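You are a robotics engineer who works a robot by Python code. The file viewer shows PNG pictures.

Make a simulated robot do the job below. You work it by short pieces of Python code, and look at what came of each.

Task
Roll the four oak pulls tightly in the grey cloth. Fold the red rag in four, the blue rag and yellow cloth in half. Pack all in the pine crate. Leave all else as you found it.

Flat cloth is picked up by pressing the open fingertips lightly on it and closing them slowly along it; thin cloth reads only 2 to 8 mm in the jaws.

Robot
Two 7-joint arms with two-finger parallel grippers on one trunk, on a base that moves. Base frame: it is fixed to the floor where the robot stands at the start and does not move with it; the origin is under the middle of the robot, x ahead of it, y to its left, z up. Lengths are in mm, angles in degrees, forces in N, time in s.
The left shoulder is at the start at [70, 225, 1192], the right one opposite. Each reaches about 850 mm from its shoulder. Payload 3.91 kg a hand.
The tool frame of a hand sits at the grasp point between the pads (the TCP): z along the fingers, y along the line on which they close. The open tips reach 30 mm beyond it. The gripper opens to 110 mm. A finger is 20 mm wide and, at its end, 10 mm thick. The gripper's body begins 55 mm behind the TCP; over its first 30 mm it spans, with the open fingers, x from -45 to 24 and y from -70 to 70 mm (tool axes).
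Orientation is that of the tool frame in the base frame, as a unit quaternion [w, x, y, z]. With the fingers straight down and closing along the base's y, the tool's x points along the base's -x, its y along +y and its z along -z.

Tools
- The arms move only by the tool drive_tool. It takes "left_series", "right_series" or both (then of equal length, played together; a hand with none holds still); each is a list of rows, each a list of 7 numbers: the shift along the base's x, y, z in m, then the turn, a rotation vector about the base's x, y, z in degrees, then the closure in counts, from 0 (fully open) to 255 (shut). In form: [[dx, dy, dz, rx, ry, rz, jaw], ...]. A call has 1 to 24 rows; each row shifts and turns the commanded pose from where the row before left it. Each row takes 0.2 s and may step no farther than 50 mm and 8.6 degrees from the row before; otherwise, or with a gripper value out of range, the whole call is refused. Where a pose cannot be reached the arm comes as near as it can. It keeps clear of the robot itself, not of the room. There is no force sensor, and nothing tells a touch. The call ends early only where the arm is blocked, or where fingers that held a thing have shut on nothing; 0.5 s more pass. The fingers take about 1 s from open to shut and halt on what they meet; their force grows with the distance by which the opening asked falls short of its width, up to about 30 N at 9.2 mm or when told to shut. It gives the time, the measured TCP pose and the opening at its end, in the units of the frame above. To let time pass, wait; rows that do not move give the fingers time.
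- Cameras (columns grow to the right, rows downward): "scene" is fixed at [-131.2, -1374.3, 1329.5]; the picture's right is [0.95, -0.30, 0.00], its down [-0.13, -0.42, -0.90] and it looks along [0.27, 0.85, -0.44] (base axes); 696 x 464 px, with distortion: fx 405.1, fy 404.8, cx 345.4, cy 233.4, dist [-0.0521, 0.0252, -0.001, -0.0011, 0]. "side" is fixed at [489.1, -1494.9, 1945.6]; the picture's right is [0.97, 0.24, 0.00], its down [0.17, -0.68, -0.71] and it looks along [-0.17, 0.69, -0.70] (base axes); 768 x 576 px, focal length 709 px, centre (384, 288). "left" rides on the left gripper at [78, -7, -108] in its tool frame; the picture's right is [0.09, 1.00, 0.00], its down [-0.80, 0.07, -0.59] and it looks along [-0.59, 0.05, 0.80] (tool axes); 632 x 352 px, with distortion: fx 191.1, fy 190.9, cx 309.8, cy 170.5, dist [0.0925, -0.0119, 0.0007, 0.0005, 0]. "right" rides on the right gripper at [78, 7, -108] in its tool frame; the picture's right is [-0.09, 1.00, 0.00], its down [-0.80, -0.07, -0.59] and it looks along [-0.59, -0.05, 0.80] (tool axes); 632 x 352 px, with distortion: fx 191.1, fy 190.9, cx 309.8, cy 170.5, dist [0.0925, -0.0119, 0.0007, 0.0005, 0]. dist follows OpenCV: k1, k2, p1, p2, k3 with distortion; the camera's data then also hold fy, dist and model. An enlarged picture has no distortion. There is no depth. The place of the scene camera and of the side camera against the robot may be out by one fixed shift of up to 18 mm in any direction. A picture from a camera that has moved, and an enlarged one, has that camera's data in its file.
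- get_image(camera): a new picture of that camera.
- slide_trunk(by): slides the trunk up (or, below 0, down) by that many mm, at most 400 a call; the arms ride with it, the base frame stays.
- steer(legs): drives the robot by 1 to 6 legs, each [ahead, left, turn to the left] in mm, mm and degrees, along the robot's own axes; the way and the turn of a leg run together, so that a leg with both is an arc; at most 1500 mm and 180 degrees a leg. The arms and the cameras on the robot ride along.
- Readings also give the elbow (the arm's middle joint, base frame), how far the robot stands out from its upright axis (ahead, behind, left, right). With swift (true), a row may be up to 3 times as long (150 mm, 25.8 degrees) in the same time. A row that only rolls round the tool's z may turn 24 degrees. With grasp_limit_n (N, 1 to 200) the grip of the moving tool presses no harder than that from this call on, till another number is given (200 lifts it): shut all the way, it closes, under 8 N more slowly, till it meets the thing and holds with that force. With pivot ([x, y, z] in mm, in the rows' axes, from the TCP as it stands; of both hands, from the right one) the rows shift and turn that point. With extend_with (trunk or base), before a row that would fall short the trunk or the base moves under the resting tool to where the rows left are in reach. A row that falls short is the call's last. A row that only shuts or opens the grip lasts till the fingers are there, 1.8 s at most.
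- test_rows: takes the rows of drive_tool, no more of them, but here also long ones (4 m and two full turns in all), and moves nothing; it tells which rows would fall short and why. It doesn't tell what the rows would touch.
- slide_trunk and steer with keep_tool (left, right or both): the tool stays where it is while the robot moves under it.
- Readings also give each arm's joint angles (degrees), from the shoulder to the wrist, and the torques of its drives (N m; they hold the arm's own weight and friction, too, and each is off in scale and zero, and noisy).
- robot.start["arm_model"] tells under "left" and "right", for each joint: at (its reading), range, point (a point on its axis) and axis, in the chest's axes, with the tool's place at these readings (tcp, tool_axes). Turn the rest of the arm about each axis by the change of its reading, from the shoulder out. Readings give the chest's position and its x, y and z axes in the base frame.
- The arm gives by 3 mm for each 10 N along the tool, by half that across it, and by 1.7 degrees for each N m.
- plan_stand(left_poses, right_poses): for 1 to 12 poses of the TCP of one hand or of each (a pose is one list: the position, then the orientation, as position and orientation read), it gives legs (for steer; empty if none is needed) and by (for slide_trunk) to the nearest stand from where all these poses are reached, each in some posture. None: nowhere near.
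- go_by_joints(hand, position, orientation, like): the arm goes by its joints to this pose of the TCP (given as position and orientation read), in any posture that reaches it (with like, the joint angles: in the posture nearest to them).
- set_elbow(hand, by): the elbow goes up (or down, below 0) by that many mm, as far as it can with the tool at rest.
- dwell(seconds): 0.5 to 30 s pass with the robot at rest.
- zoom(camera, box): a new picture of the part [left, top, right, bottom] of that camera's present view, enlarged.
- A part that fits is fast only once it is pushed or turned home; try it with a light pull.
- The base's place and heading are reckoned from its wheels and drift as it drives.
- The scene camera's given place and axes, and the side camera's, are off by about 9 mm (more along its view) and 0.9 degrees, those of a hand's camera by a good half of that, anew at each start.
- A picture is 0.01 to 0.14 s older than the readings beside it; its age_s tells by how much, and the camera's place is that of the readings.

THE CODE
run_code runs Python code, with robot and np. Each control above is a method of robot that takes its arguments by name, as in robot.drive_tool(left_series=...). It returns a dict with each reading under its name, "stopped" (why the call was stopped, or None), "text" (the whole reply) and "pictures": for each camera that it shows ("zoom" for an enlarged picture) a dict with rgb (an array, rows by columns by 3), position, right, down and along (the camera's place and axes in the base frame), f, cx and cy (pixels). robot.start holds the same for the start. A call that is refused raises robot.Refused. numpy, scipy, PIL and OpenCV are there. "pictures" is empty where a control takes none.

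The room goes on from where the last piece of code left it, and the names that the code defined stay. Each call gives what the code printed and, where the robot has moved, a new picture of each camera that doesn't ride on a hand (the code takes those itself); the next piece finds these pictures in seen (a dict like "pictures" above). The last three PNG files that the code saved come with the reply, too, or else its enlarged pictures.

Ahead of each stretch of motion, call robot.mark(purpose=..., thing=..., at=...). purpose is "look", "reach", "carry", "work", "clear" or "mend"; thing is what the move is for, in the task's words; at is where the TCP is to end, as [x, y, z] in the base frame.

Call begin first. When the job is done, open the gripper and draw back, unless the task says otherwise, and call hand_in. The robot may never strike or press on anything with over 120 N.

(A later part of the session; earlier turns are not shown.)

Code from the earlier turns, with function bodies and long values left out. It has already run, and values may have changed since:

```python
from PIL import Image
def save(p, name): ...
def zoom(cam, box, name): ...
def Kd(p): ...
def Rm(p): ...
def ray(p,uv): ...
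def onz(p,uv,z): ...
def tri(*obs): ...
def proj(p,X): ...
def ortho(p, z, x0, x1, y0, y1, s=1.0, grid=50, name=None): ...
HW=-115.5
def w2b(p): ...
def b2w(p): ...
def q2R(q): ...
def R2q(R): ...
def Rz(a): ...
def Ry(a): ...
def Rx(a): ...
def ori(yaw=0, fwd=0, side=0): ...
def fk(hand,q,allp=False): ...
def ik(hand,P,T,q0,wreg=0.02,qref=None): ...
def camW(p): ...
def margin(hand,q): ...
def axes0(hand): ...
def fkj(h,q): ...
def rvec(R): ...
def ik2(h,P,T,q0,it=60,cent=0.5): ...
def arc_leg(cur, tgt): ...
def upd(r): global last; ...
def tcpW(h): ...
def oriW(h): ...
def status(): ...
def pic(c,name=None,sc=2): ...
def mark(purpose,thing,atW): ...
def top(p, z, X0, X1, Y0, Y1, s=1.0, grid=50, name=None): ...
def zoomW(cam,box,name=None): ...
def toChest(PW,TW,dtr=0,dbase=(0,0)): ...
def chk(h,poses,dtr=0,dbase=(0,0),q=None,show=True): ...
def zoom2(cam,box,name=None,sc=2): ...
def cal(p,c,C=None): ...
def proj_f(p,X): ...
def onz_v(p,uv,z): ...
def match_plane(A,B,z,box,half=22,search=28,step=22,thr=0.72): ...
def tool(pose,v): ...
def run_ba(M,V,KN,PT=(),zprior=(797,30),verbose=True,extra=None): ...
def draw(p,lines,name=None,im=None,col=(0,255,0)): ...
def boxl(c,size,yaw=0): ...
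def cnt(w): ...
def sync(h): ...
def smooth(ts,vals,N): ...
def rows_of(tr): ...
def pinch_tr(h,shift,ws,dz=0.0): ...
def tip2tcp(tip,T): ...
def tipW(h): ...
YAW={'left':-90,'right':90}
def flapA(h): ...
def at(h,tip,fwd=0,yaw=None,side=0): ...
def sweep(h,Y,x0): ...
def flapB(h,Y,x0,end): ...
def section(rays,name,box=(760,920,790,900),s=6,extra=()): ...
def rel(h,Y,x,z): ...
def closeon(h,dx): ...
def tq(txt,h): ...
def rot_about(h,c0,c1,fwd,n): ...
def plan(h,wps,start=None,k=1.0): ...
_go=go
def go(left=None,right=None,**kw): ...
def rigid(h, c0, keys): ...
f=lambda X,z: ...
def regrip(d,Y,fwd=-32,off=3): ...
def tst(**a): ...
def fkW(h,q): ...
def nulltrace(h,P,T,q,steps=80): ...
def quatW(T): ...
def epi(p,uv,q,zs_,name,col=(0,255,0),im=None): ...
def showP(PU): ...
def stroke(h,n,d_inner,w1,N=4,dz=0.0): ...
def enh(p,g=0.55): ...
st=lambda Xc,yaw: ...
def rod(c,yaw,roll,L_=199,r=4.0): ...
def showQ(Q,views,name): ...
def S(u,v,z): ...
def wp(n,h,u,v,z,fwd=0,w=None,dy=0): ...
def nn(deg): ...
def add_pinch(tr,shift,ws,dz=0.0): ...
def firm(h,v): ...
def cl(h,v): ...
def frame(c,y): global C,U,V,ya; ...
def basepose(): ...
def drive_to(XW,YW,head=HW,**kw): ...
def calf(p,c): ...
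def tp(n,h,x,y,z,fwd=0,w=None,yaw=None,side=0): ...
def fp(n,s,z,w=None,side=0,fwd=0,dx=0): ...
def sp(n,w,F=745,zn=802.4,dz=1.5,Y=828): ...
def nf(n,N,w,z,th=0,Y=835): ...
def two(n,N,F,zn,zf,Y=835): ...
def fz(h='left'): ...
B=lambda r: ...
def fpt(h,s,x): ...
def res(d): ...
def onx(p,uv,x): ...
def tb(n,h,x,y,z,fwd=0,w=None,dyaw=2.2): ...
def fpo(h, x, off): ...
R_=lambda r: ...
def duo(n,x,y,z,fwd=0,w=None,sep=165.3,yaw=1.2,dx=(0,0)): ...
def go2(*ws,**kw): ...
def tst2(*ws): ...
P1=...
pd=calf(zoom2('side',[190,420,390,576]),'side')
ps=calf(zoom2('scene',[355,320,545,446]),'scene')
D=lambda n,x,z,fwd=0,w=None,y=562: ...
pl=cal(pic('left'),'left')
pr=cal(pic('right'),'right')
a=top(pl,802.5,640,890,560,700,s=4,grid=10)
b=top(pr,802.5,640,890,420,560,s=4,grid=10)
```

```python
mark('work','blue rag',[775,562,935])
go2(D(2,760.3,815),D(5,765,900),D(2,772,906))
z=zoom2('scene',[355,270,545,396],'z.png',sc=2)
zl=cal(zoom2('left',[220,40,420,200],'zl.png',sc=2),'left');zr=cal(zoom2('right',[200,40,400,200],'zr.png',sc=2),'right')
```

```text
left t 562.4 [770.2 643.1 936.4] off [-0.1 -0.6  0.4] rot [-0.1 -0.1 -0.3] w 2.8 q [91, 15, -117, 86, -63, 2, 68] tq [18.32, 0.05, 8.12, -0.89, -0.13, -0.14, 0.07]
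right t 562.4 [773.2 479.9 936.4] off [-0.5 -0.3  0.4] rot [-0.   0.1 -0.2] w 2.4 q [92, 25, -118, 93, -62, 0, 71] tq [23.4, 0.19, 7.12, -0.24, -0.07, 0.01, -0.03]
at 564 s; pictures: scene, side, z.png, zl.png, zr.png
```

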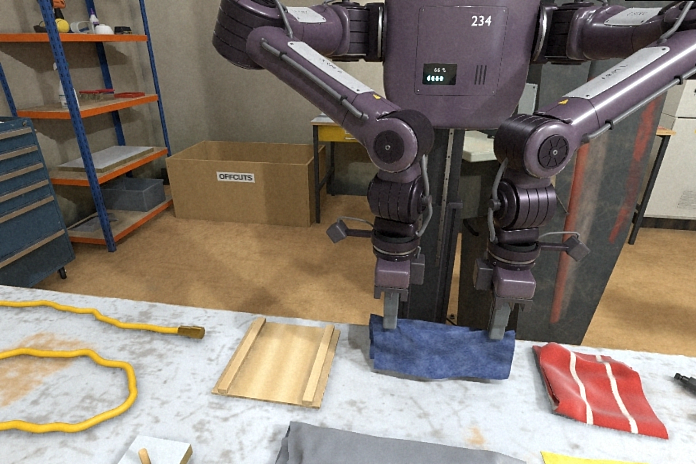

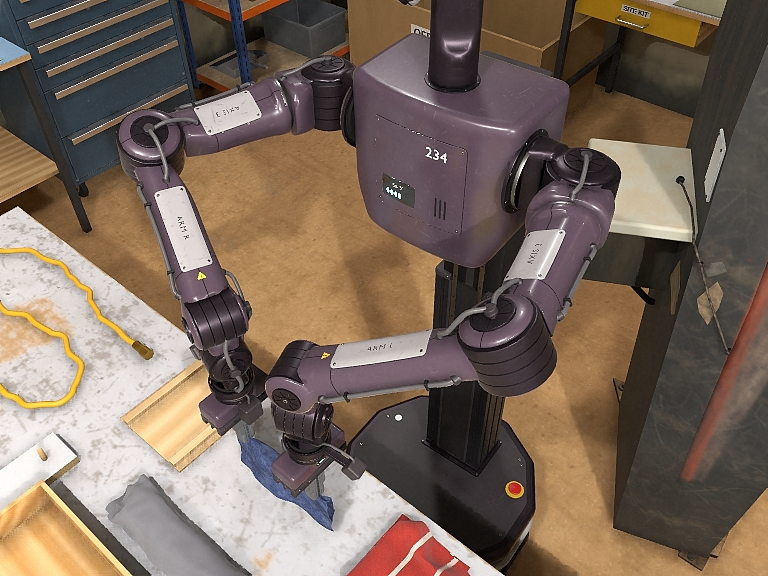

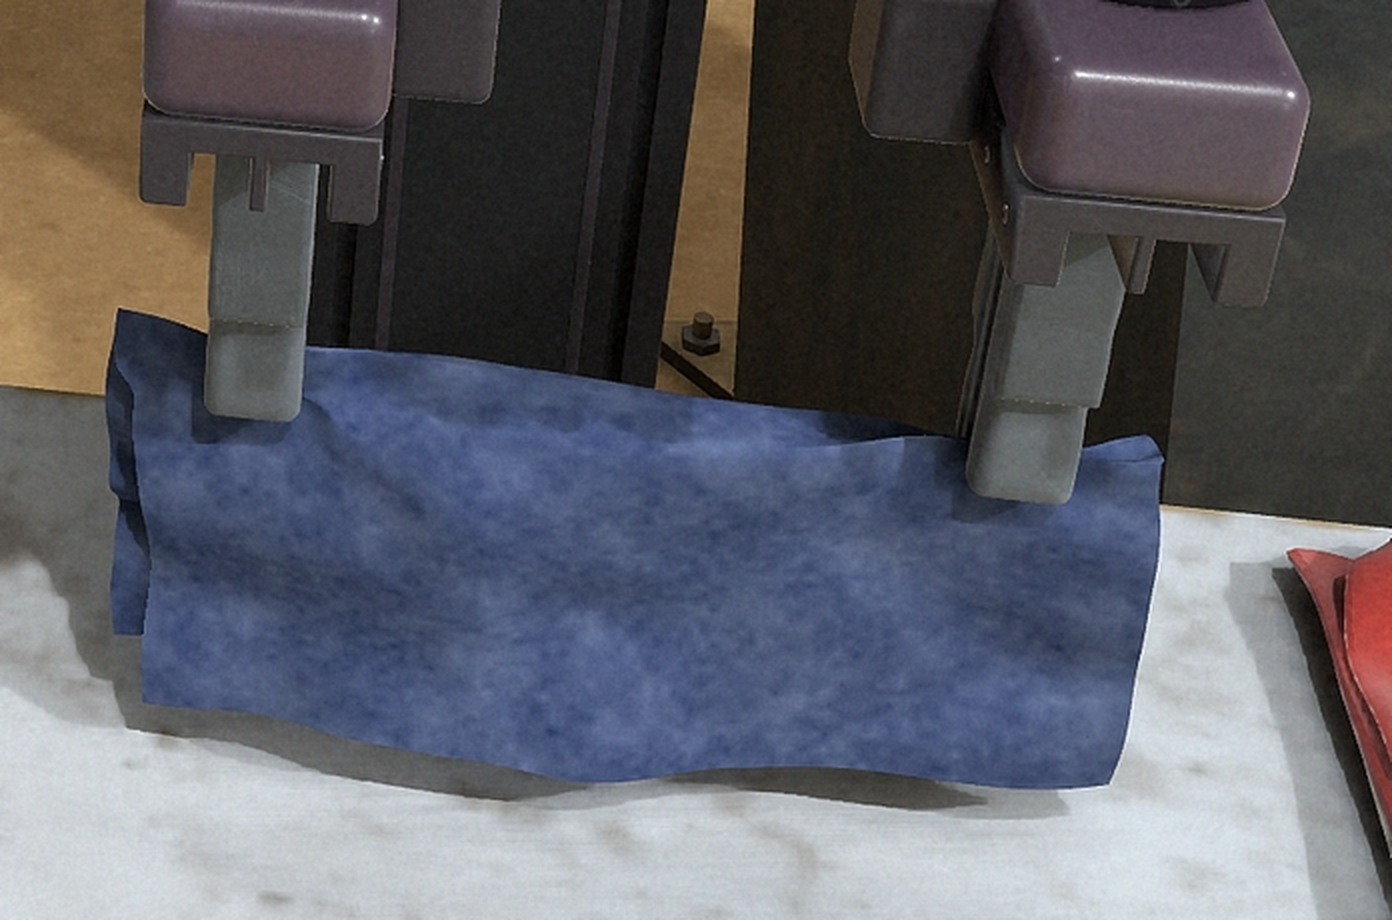

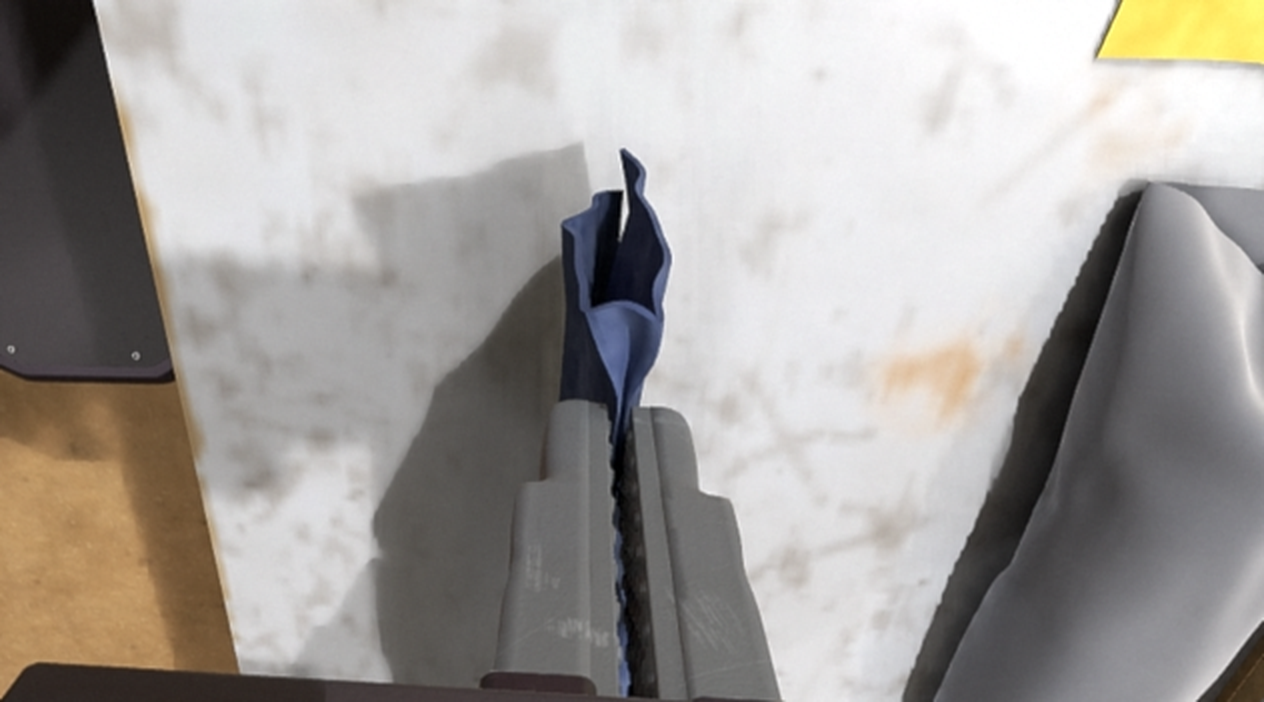

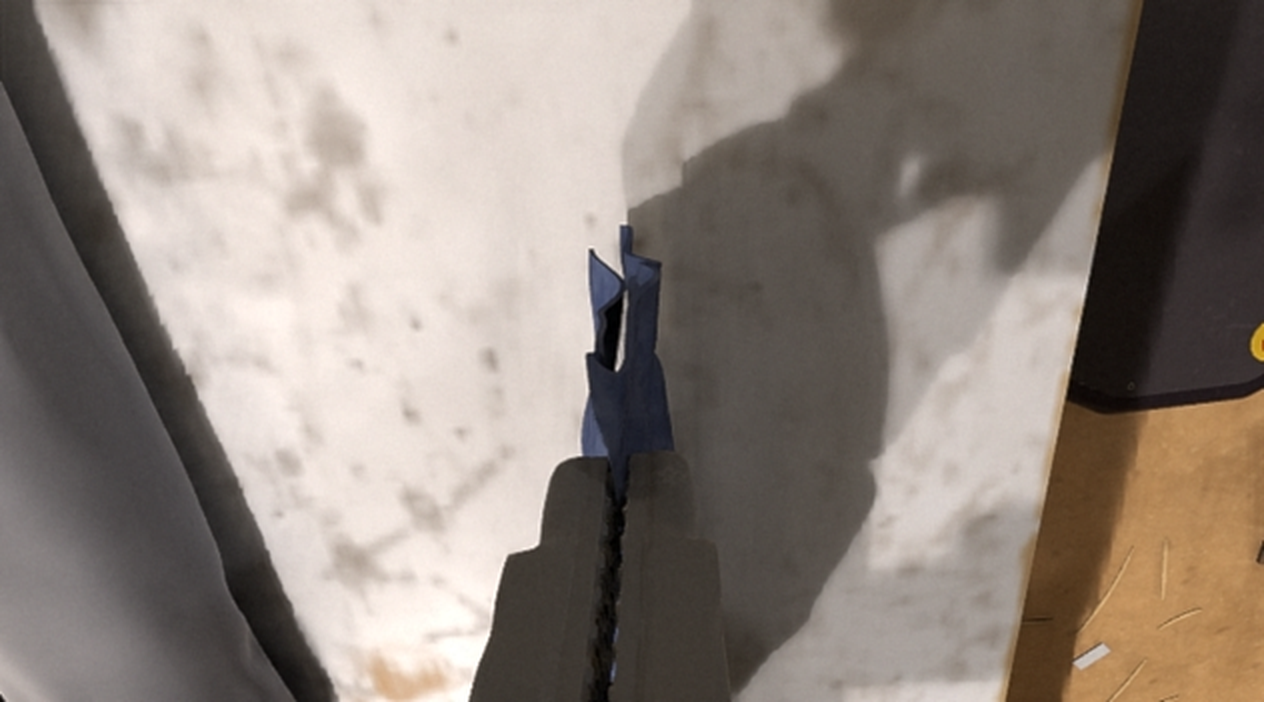

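```python
mark('work','blue rag',[884,562,836])
go2(D(2,790,886,-4),D(3,836,846,-14),D(3,866,817,-22),D(2,874,809,-24))
mark('clear','blue rag',[880,562,915])
go2(D(2,874,811,-24,24),D(1,876,816,-24,28),D(4,886,885,-10,40))
pl=cal(pic('left'),'left');pr=cal(pic('right'),'right');pd=calf(zoom2('side',[170,440,350,576],'z2.png'),'side');ps=calf(zoom2('scene',[350,338,540,464],'z.png'),'scene')
a=top(pl,804,740,930,560,700,s=4,grid=10);b=top(pr,804,740,930,420,560,s=4,grid=10)
Image.fromarray(np.hstack([a,b])).save('t.png')
```

```text
!! clock: 566.2
left_position: [215.8, -1038.6, 873.8]
left_orientation: [-0.121, 0.97, -0.209, 0.027]
left_gripper_width: 2.8
left_joint angles: [77.0, -15.4, -144.7, 24.6, -61.4, 48.2, 49.4]
left_joint torques: [19.81, -1.09, 2.51, -5.22, -0.29, 0.13, 0.06]
left_elbow: [375.0, -877.0, 1254.0]
left hand out of reach, approached as far as the arm can: row 6 (row 6: joint 3 at its end (1 is at the shoulder); short by 18.0 mm and 3.0 degrees)
right_position: [66.7, -976.2, 868.9]
right_orientation: [0.028, 0.209, 0.968, 0.134]
right_gripper_width: 2.4
right_joint angles: [78.5, -1.7, -131.0, 33.7, -67.1, 36.2, 44.6]
right_joint torques: [28.54, -0.13, 3.0, -5.24, -0.48, 0.44, -0.03]
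right_elbow: [57.0, -771.0, 1262.0]
right hand out of reach, approached as far as the arm can: row 6 (row 6: the arm would meet the other arm; short by 8.0 mm and 1.0 degrees)
left joints allow a turn about the tool's z of: [220.0, 0.0]
right joints allow a turn about the tool's z of: [140.0, -10.0]
trunk travel left (down, up): [-830.0, 110.0]
robot x, y, heading: [373.5, -506.6, -111.2]
stands out: [660.0, 260.0, 290.0, 290.0]
chest position: [371.2, -513.1, 1334.1]
chest axes: [[-0.361, -0.9326, -0.0054], [0.9326, -0.361, 0.0006], [-0.0025, -0.0048, 1.0]]
left t 566.2 [844.5 641.9 873.8] off [-40.   -2.1  37.4] rot [ 0.3 -9.8 -0. ] w 2.8 q [77, -15, -145, 25, -61, 48, 49] tq [19.81, -1.09, 2.51, -5.22, -0.29, 0.13, 0.06]
right t 566.2 [852.4 480.5 868.9] off [-35.5  -0.1  32.5] rot [ 0.1 -8.3 -0. ] w 2.4 q [78, -2, -131, 34, -67, 36, 45] tq [28.54, -0.13, 3.0, -5.24, -0.48, 0.44, -0.03]
left t 569.2 [846.8 643.3 952.5] off [-42.7  -0.5  38. ] rot [ 0.  -9.8 -0.1] w 39.6 q [92, 6, -118, 65, -65, 13, 58] tq [19.33, 1.18, 7.61, -2.09, -0.03, -0.11, 0.0]
right t 569.2 [857.  480.2 947.2] off [-35.9  -0.1  32.7] rot [ 0.2 -8.4  0.1] w 40.8 q [91, 18, -117, 70, -66, 11, 58] tq [26.42, 0.26, 6.43, -1.97, 0.04, 0.09, -0.01]
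at 569 s; pictures: scene, side, z2.png, z.png, t.png
```

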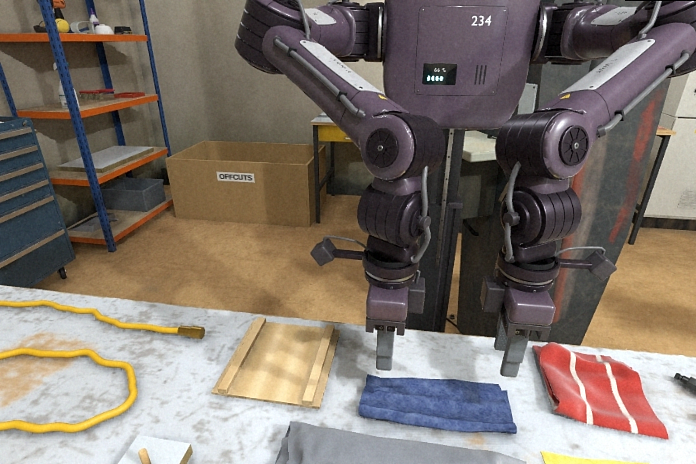

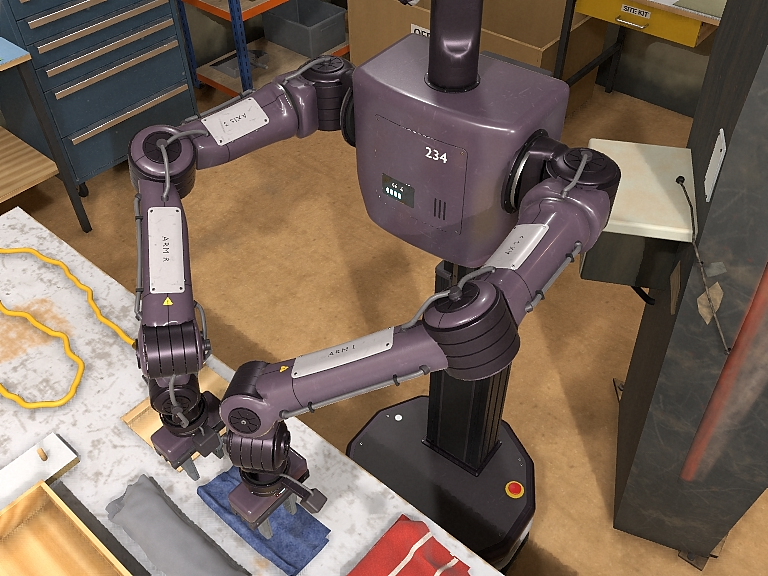

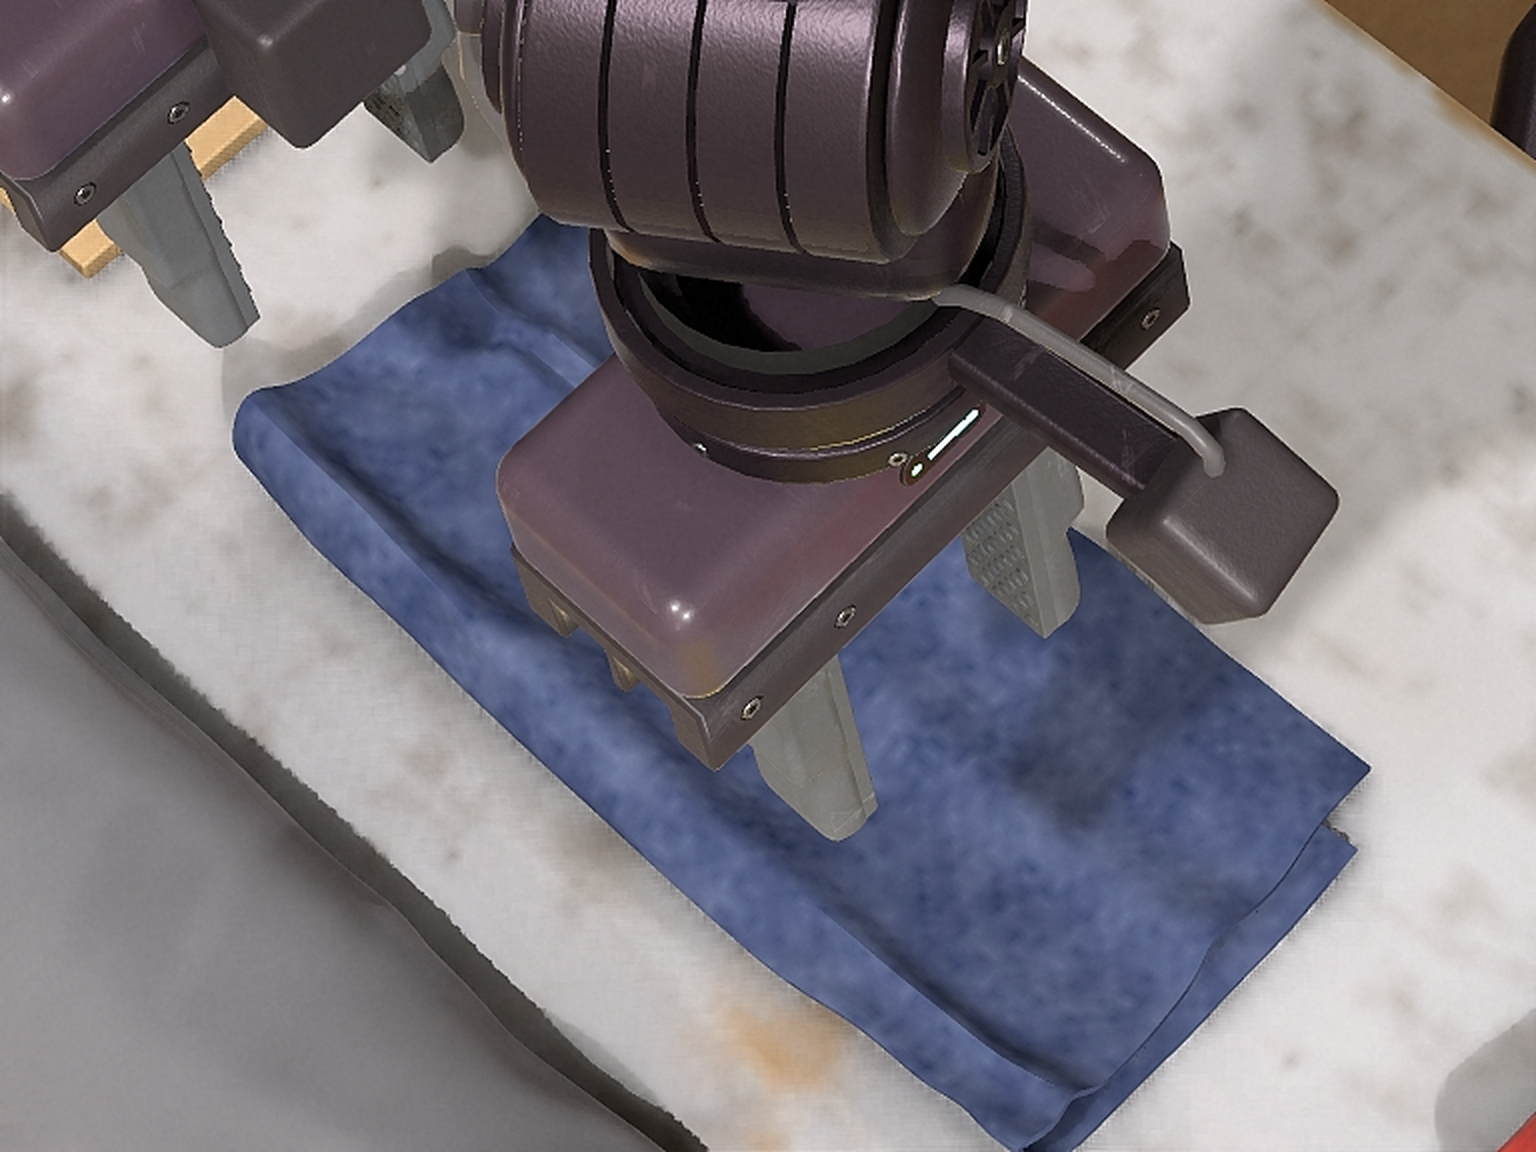

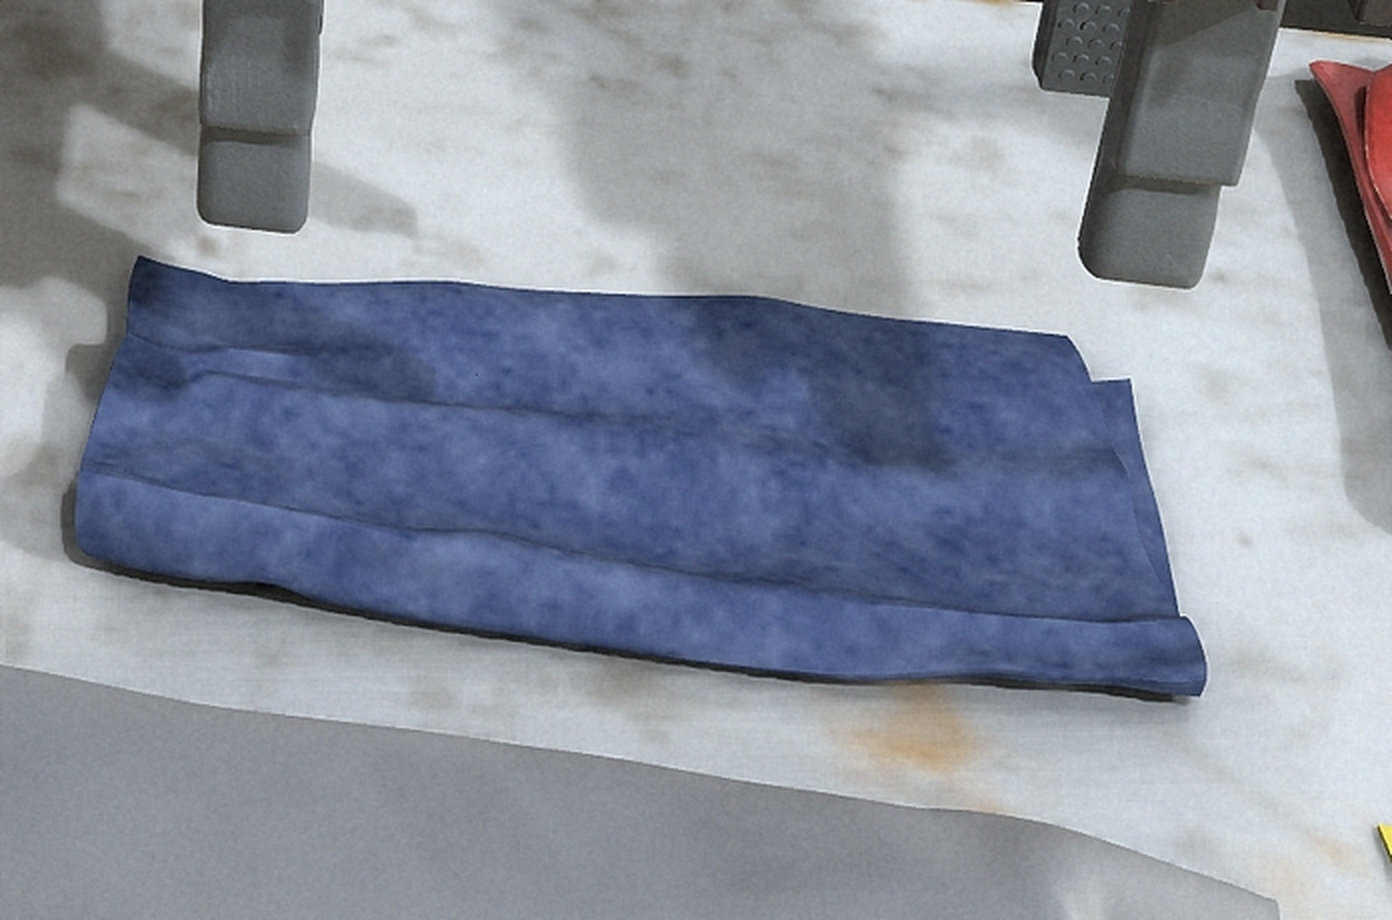

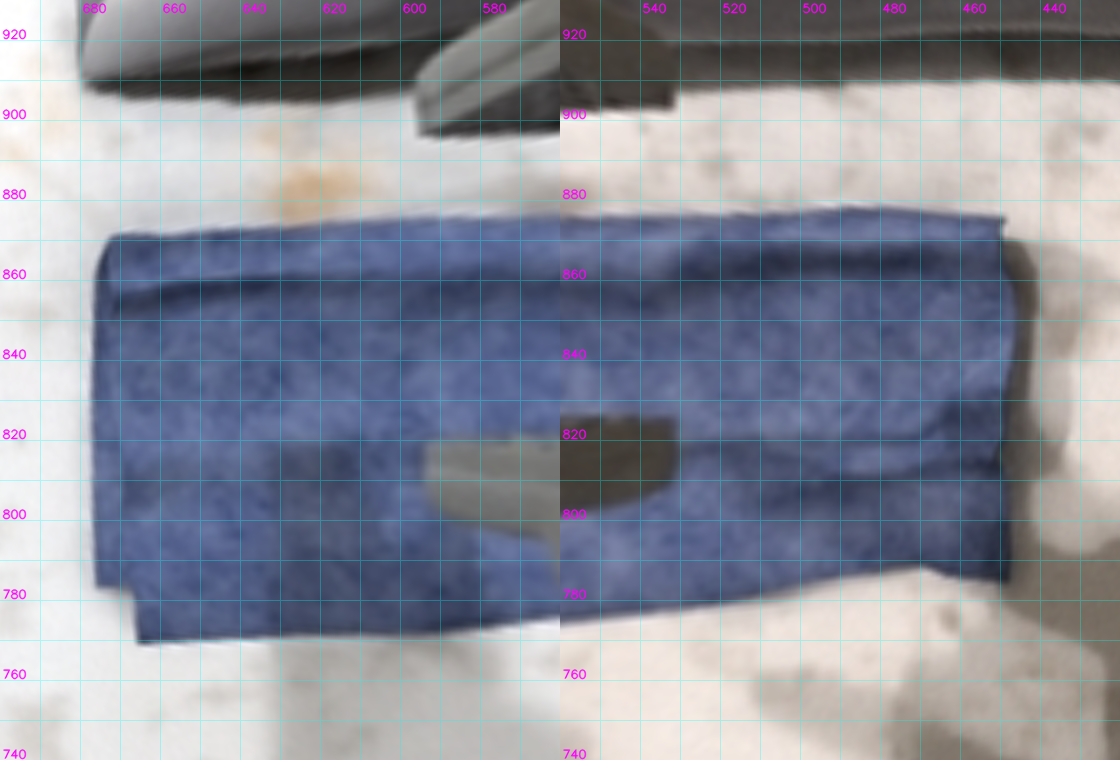

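```python
_go0=_go
def _go(*a,**kw):
    _go0(*a,**kw)
    if not kw.get('test') and (last['stopped'] or 'out of reach' in last['text'] or 'short' in last['text']):
        sync('left');sync('right');raise RuntimeError('move fell short')
sync('left');sync('right')
mark('reach','yellow cloth',[1000,828,945])
cur=last['robot x, y, heading'];hd=cur[2]-HW;c=b2w([cur[0],cur[1],0])+nn(hd)*440
go2(duo(5,c[0],c[1],915,0,40,sep=186,yaw=hd+2.5))
drive_to(560,830,HW+1.5)
pl=cal(pic('left','l.png'),'left');pr=cal(pic('right','r.png'),'right')
a=top(pl,802,840,1160,830,990,s=3.2,grid=20);b=top(pr,802,840,1160,670,830,s=3.2,grid=20)
Image.fromarray(np.hstack([a,b])).save('t.png')
```

```text
left t 571.4 [724.1 680.  945.7] off [-0.1 -0.6  0.7] rot [0.2 0.2 0.1] w 39.6 q [93, 25, -117, 100, -64, -2, 77] tq [16.88, 1.4, 9.15, -0.28, 0.05, -0.17, 0.03]
right t 571.4 [746.2 495.2 945. ] off [-0.  -0.7  0. ] rot [0.2 0.2 0.1] w 40.8 q [92, 26, -116, 99, -65, -2, 70] tq [22.58, 0.11, 7.16, 0.22, 0.04, 0.03, -0.03]
leg [277.1 261.1  -2.8]
t 574.5 stopped None baseW [560.5 833.9] head -113.9 chest z 1332.5
left [993.1 939.5 945.6] z [-0.003  0.003 -1.   ] y [ 0.997  0.073 -0.003] w 39.6 q [92.8, 24.8, -116.9, 100.5, -64.4, -2.2, 77.2]
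right [1006.9  754.   945.3] z [-0.003  0.003 -1.   ] y [-0.997 -0.073  0.003] w 40.8 q [92.0, 25.5, -115.8, 98.9, -64.8, -2.1, 70.1]
at 575 s; pictures: scene, side, l.png, r.png, t.png
```

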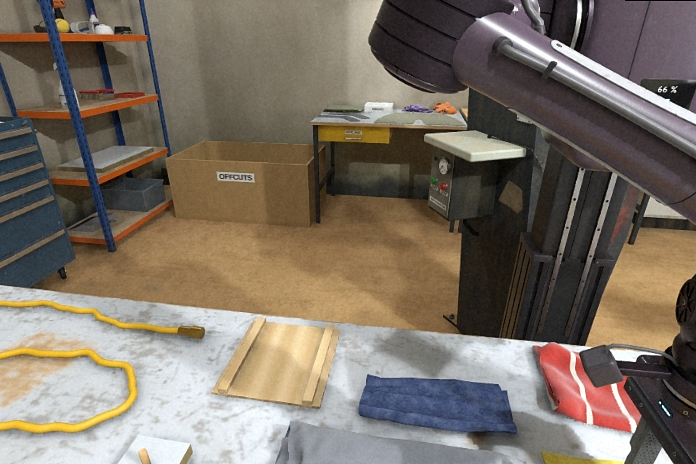

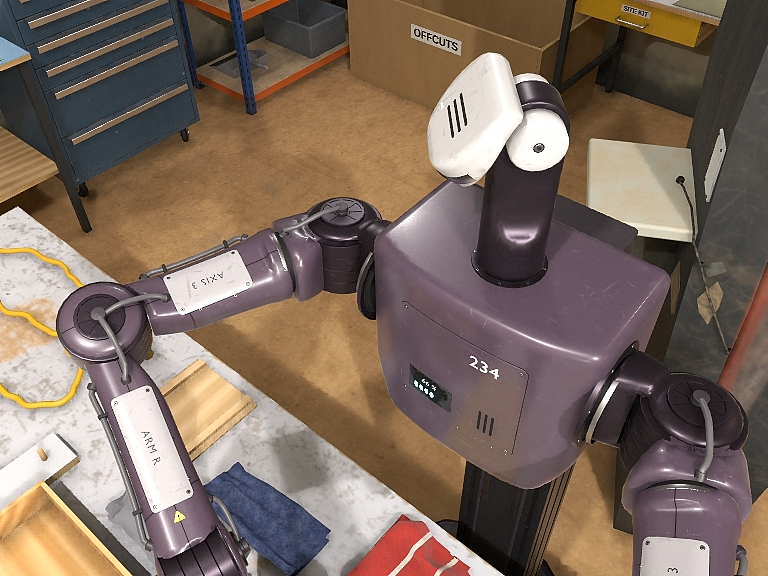

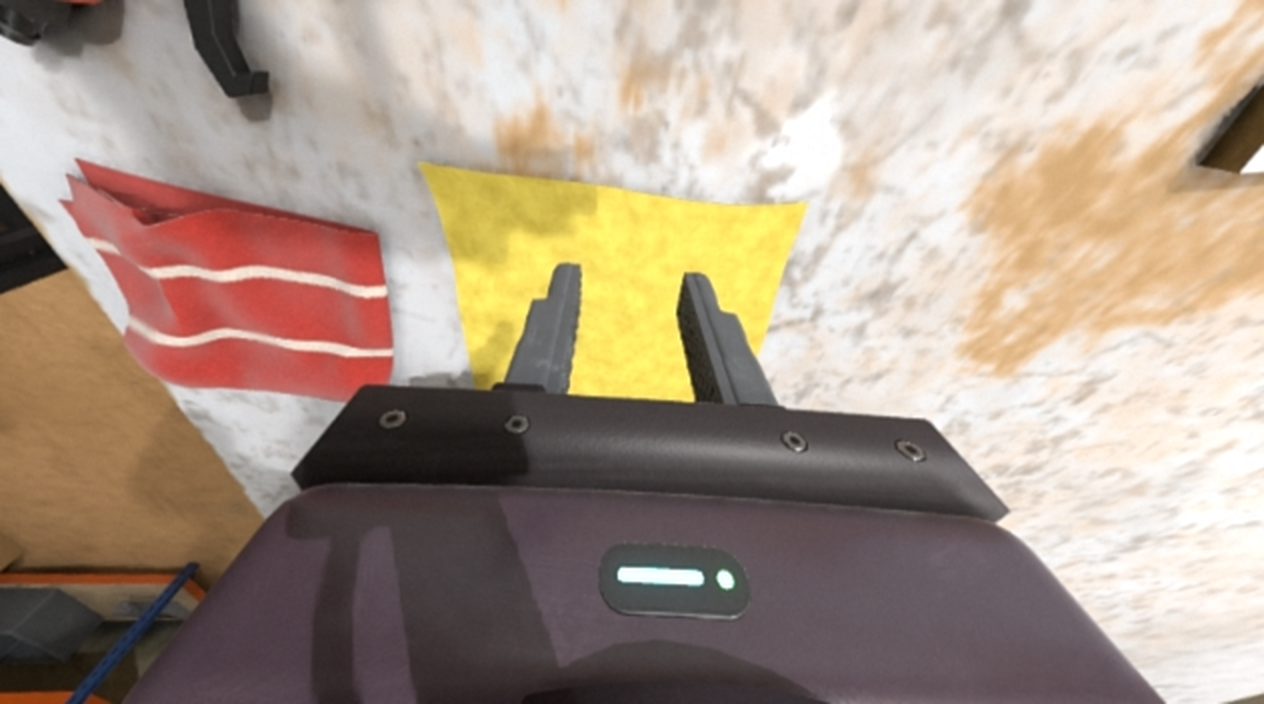

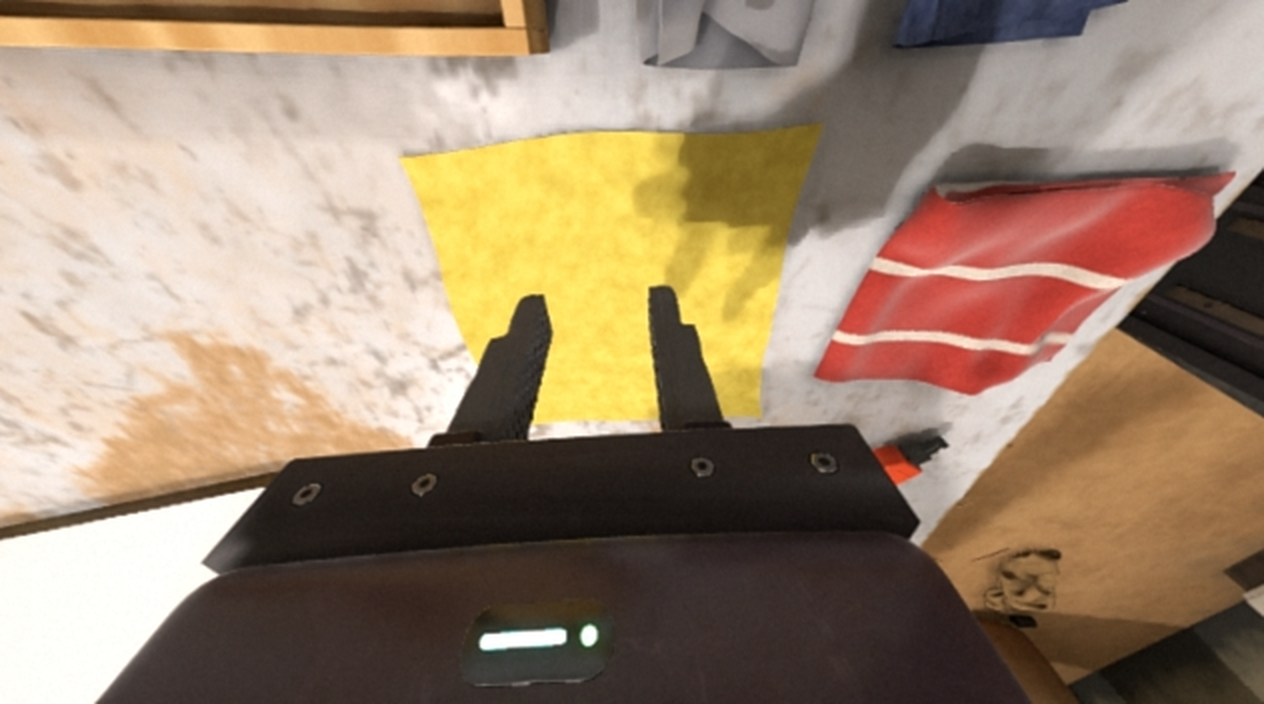

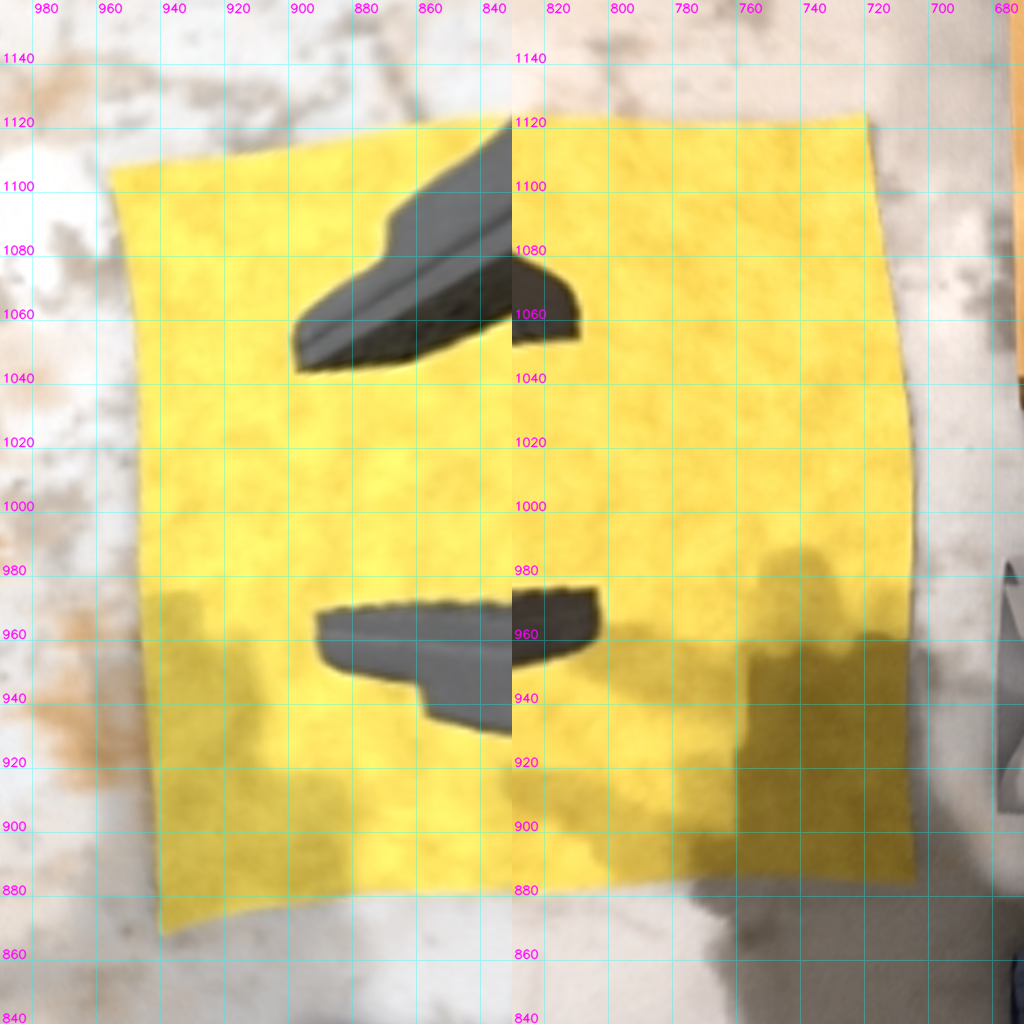

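```python
mark('reach','yellow cloth',[998.5,826,832])
Dy=lambda n,x,z,fwd=0,w=None: duo(n,x,826.5+(x-998.5)*0.056,z,fwd,w,sep=184.3,yaw=3.2)
go2(Dy(4,998.5,826,0,42),Dy(2,998.5,805,0,42),Dy(1,998.5,799.7,0,42),Dy(1,998.5,799.7,0,42))
print(tipW('left'),tipW('right'))
if min(tipW(h)[2] for h in('left','right'))>800.9:
    go2(Dy(7,998.5,799.7,0,5),Dy(1,998.5,799.7,0,0.4),Dy(2,998.5,799.7,0,0.4))
pl=cal(pic('left','l.png'),'left');pr=cal(pic('right','r.png'),'right')
a=top(pl,802,840,1160,830,990,s=3.2,grid=20);b=top(pr,802,840,1160,670,830,s=3.2,grid=20)
Image.fromarray(np.hstack([a,b])).save('t.png');print(tipW('left'),tipW('right'))
```

```text
left t 576.8 [993.4 917.5 831.6] off [ 0.  -1.   1.9] rot [-0.1 -0.1  0. ] w 32.4 q [79, 15, -122, 84, -54, -7, 70] tq [14.82, 0.44, 6.71, 0.47, 0.07, -0.12, 0.03]
right t 576.8 [1003.5  734.   831.7] off [-0.2 -0.5  2. ] rot [ 0.2 -0.2  0. ] w 40.8 q [80, 23, -122, 86, -53, -8, 62] tq [19.72, 0.2, 5.24, 0.82, 0.18, 0.04, -0.01]
[993.43248676 917.4902987  801.60012005] [1003.55700814  734.08923624  801.70030012]
left t 604.3 [993.7 917.6 831.7] off [ 0.3 -0.9  2. ] rot [-0.3 -0.1 -0.3] w 6.0 q [79, 16, -122, 84, -54, -7, 70] tq [16.13, 0.46, 6.89, -0.3, 0.01, -0.26, 0.05]
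right t 604.3 [1003.9  734.7  831.7] off [0.3 0.2 2. ] rot [ 0.3 -0.2 -0.2] w 2.4 q [79, 23, -122, 86, -53, -8, 62] tq [20.3, 0.55, 5.08, 0.27, -0.14, -0.18, -0.04]
[993.71742743 917.39800398 801.70053958] [1004.00197219  734.80953501  801.70047981]
at 604 s; pictures: scene, side, l.png, r.png, t.png
```

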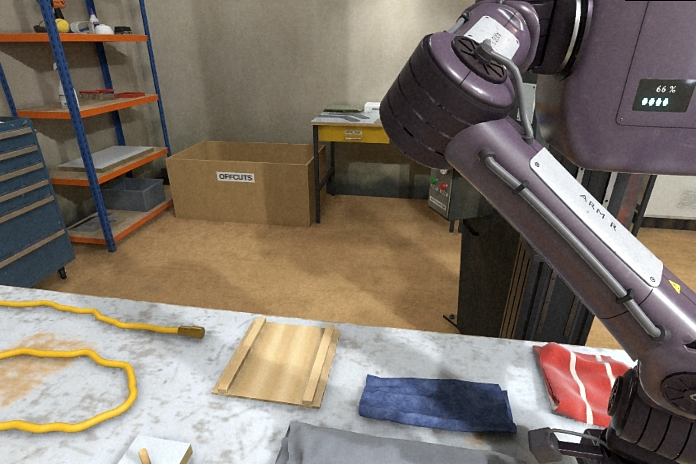

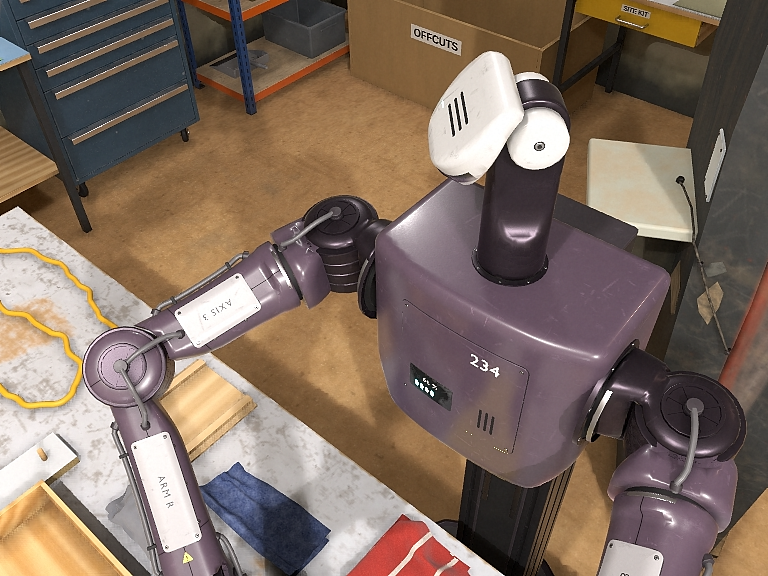

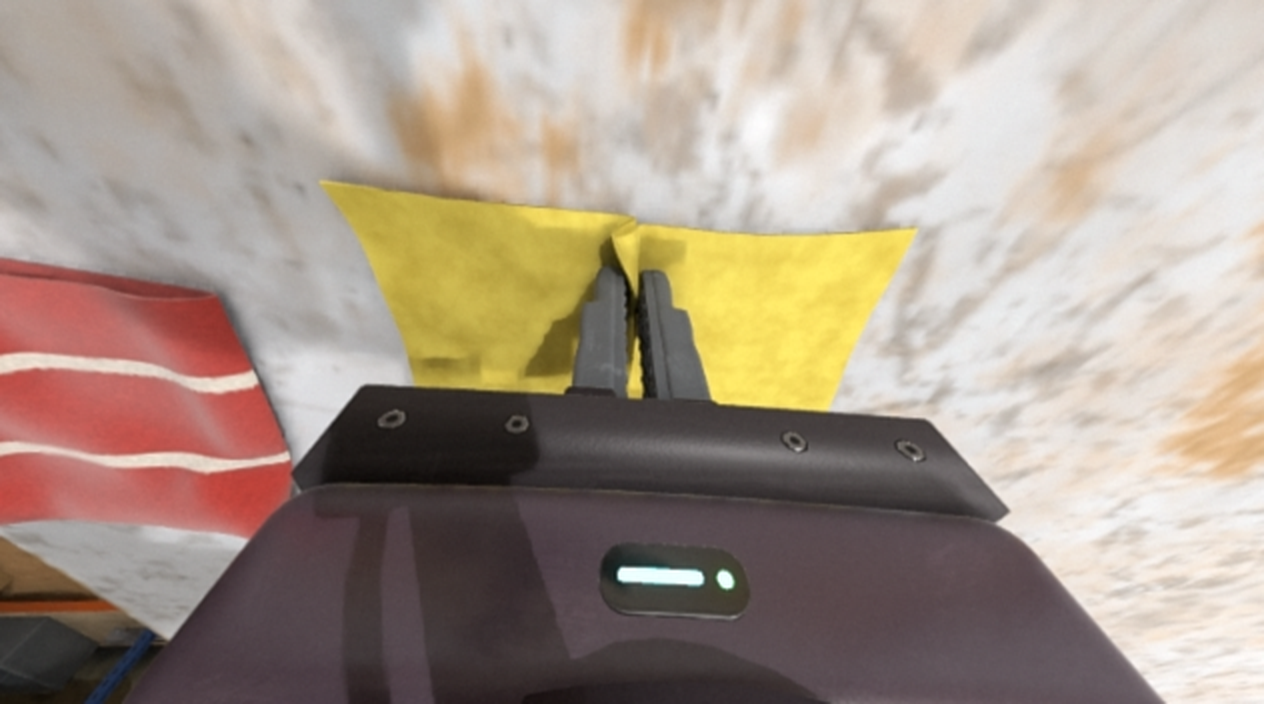

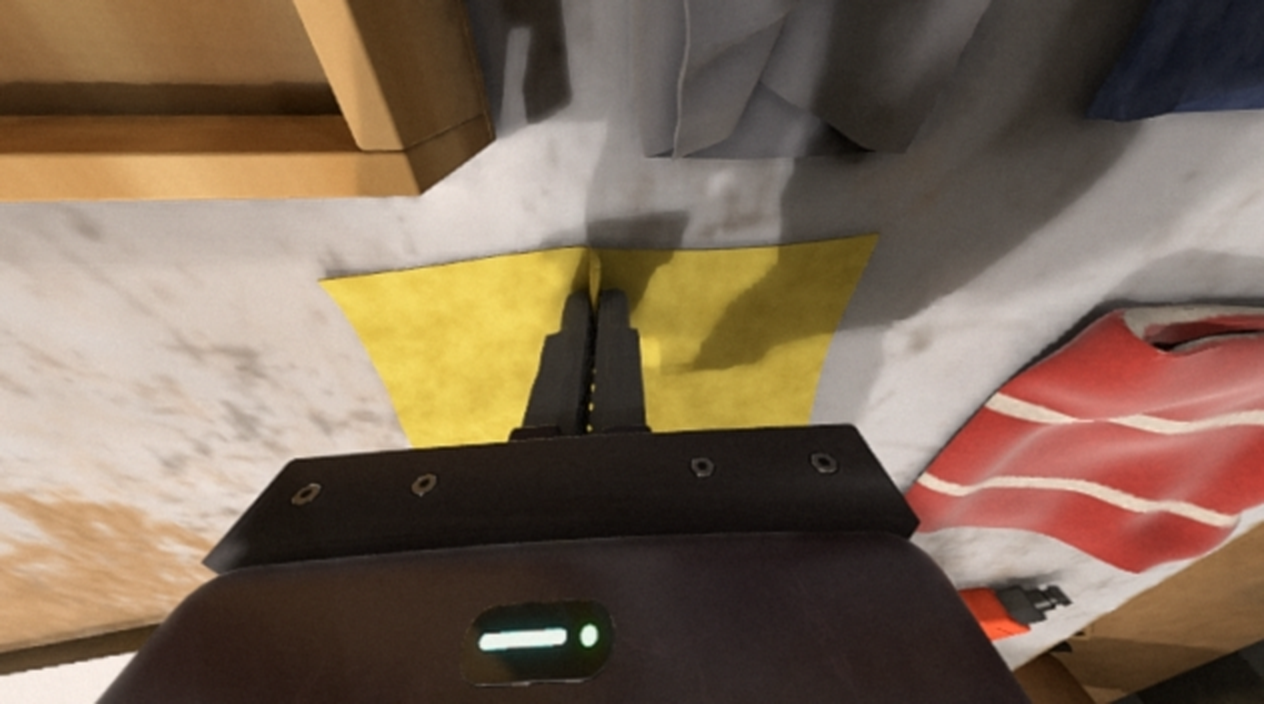

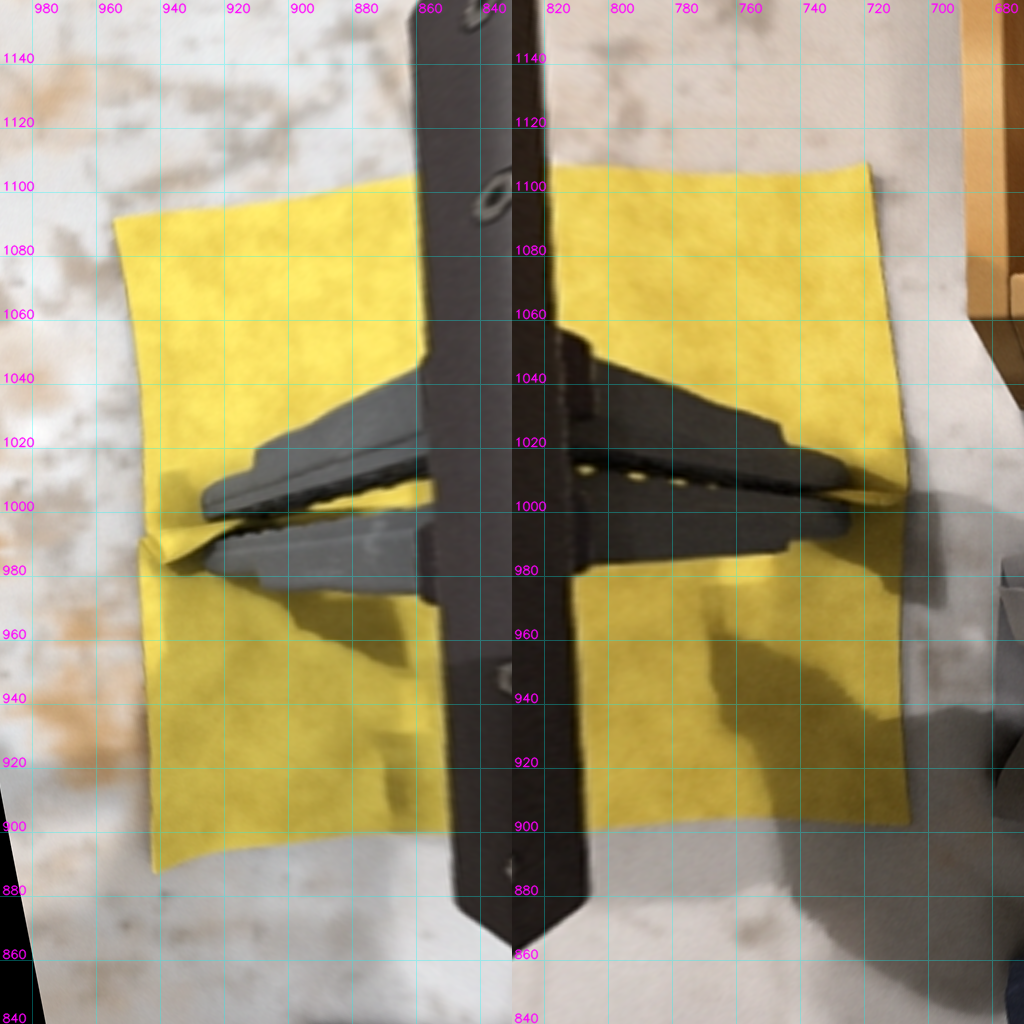

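```python
mark('work','yellow cloth',[935,823,955])
A=[Dy(2,997,815),Dy(5,962,900),Dy(3,932,924)]
Bq=[Dy(2,950,903,-3),Dy(3,998,858,-10),Dy(3,1038,820,-14),Dy(2,1046,809,-15)]
print(tst2(*A,*Bq))
go2(*A)
zl=cal(zoom2('left',[220,40,420,200],'zl.png',sc=2),'left');zr=cal(zoom2('right',[200,40,400,200],'zr.png',sc=2),'right')
```

```text
every row is in reach
left t 606.9 [927.2 914.3 954.2] off [ 0.3 -0.4  0.2] rot [-0.2 -0.1  0.2] w 2.4 q [92, 24, -115, 112, -66, -7, 88] tq [13.89, 0.06, 8.5, 0.98, 0.02, -0.06, 0.04]
right t 606.9 [937.  729.9 954.2] off [-0.1 -0.9  0.2] rot [ 0.3 -0.1 -0.2] w 2.4 q [93, 33, -117, 116, -66, -9, 79] tq [19.81, 0.68, 6.78, 1.87, -0.06, 0.14, -0.06]
at 608 s; pictures: scene, side, zl.png, zr.png
```

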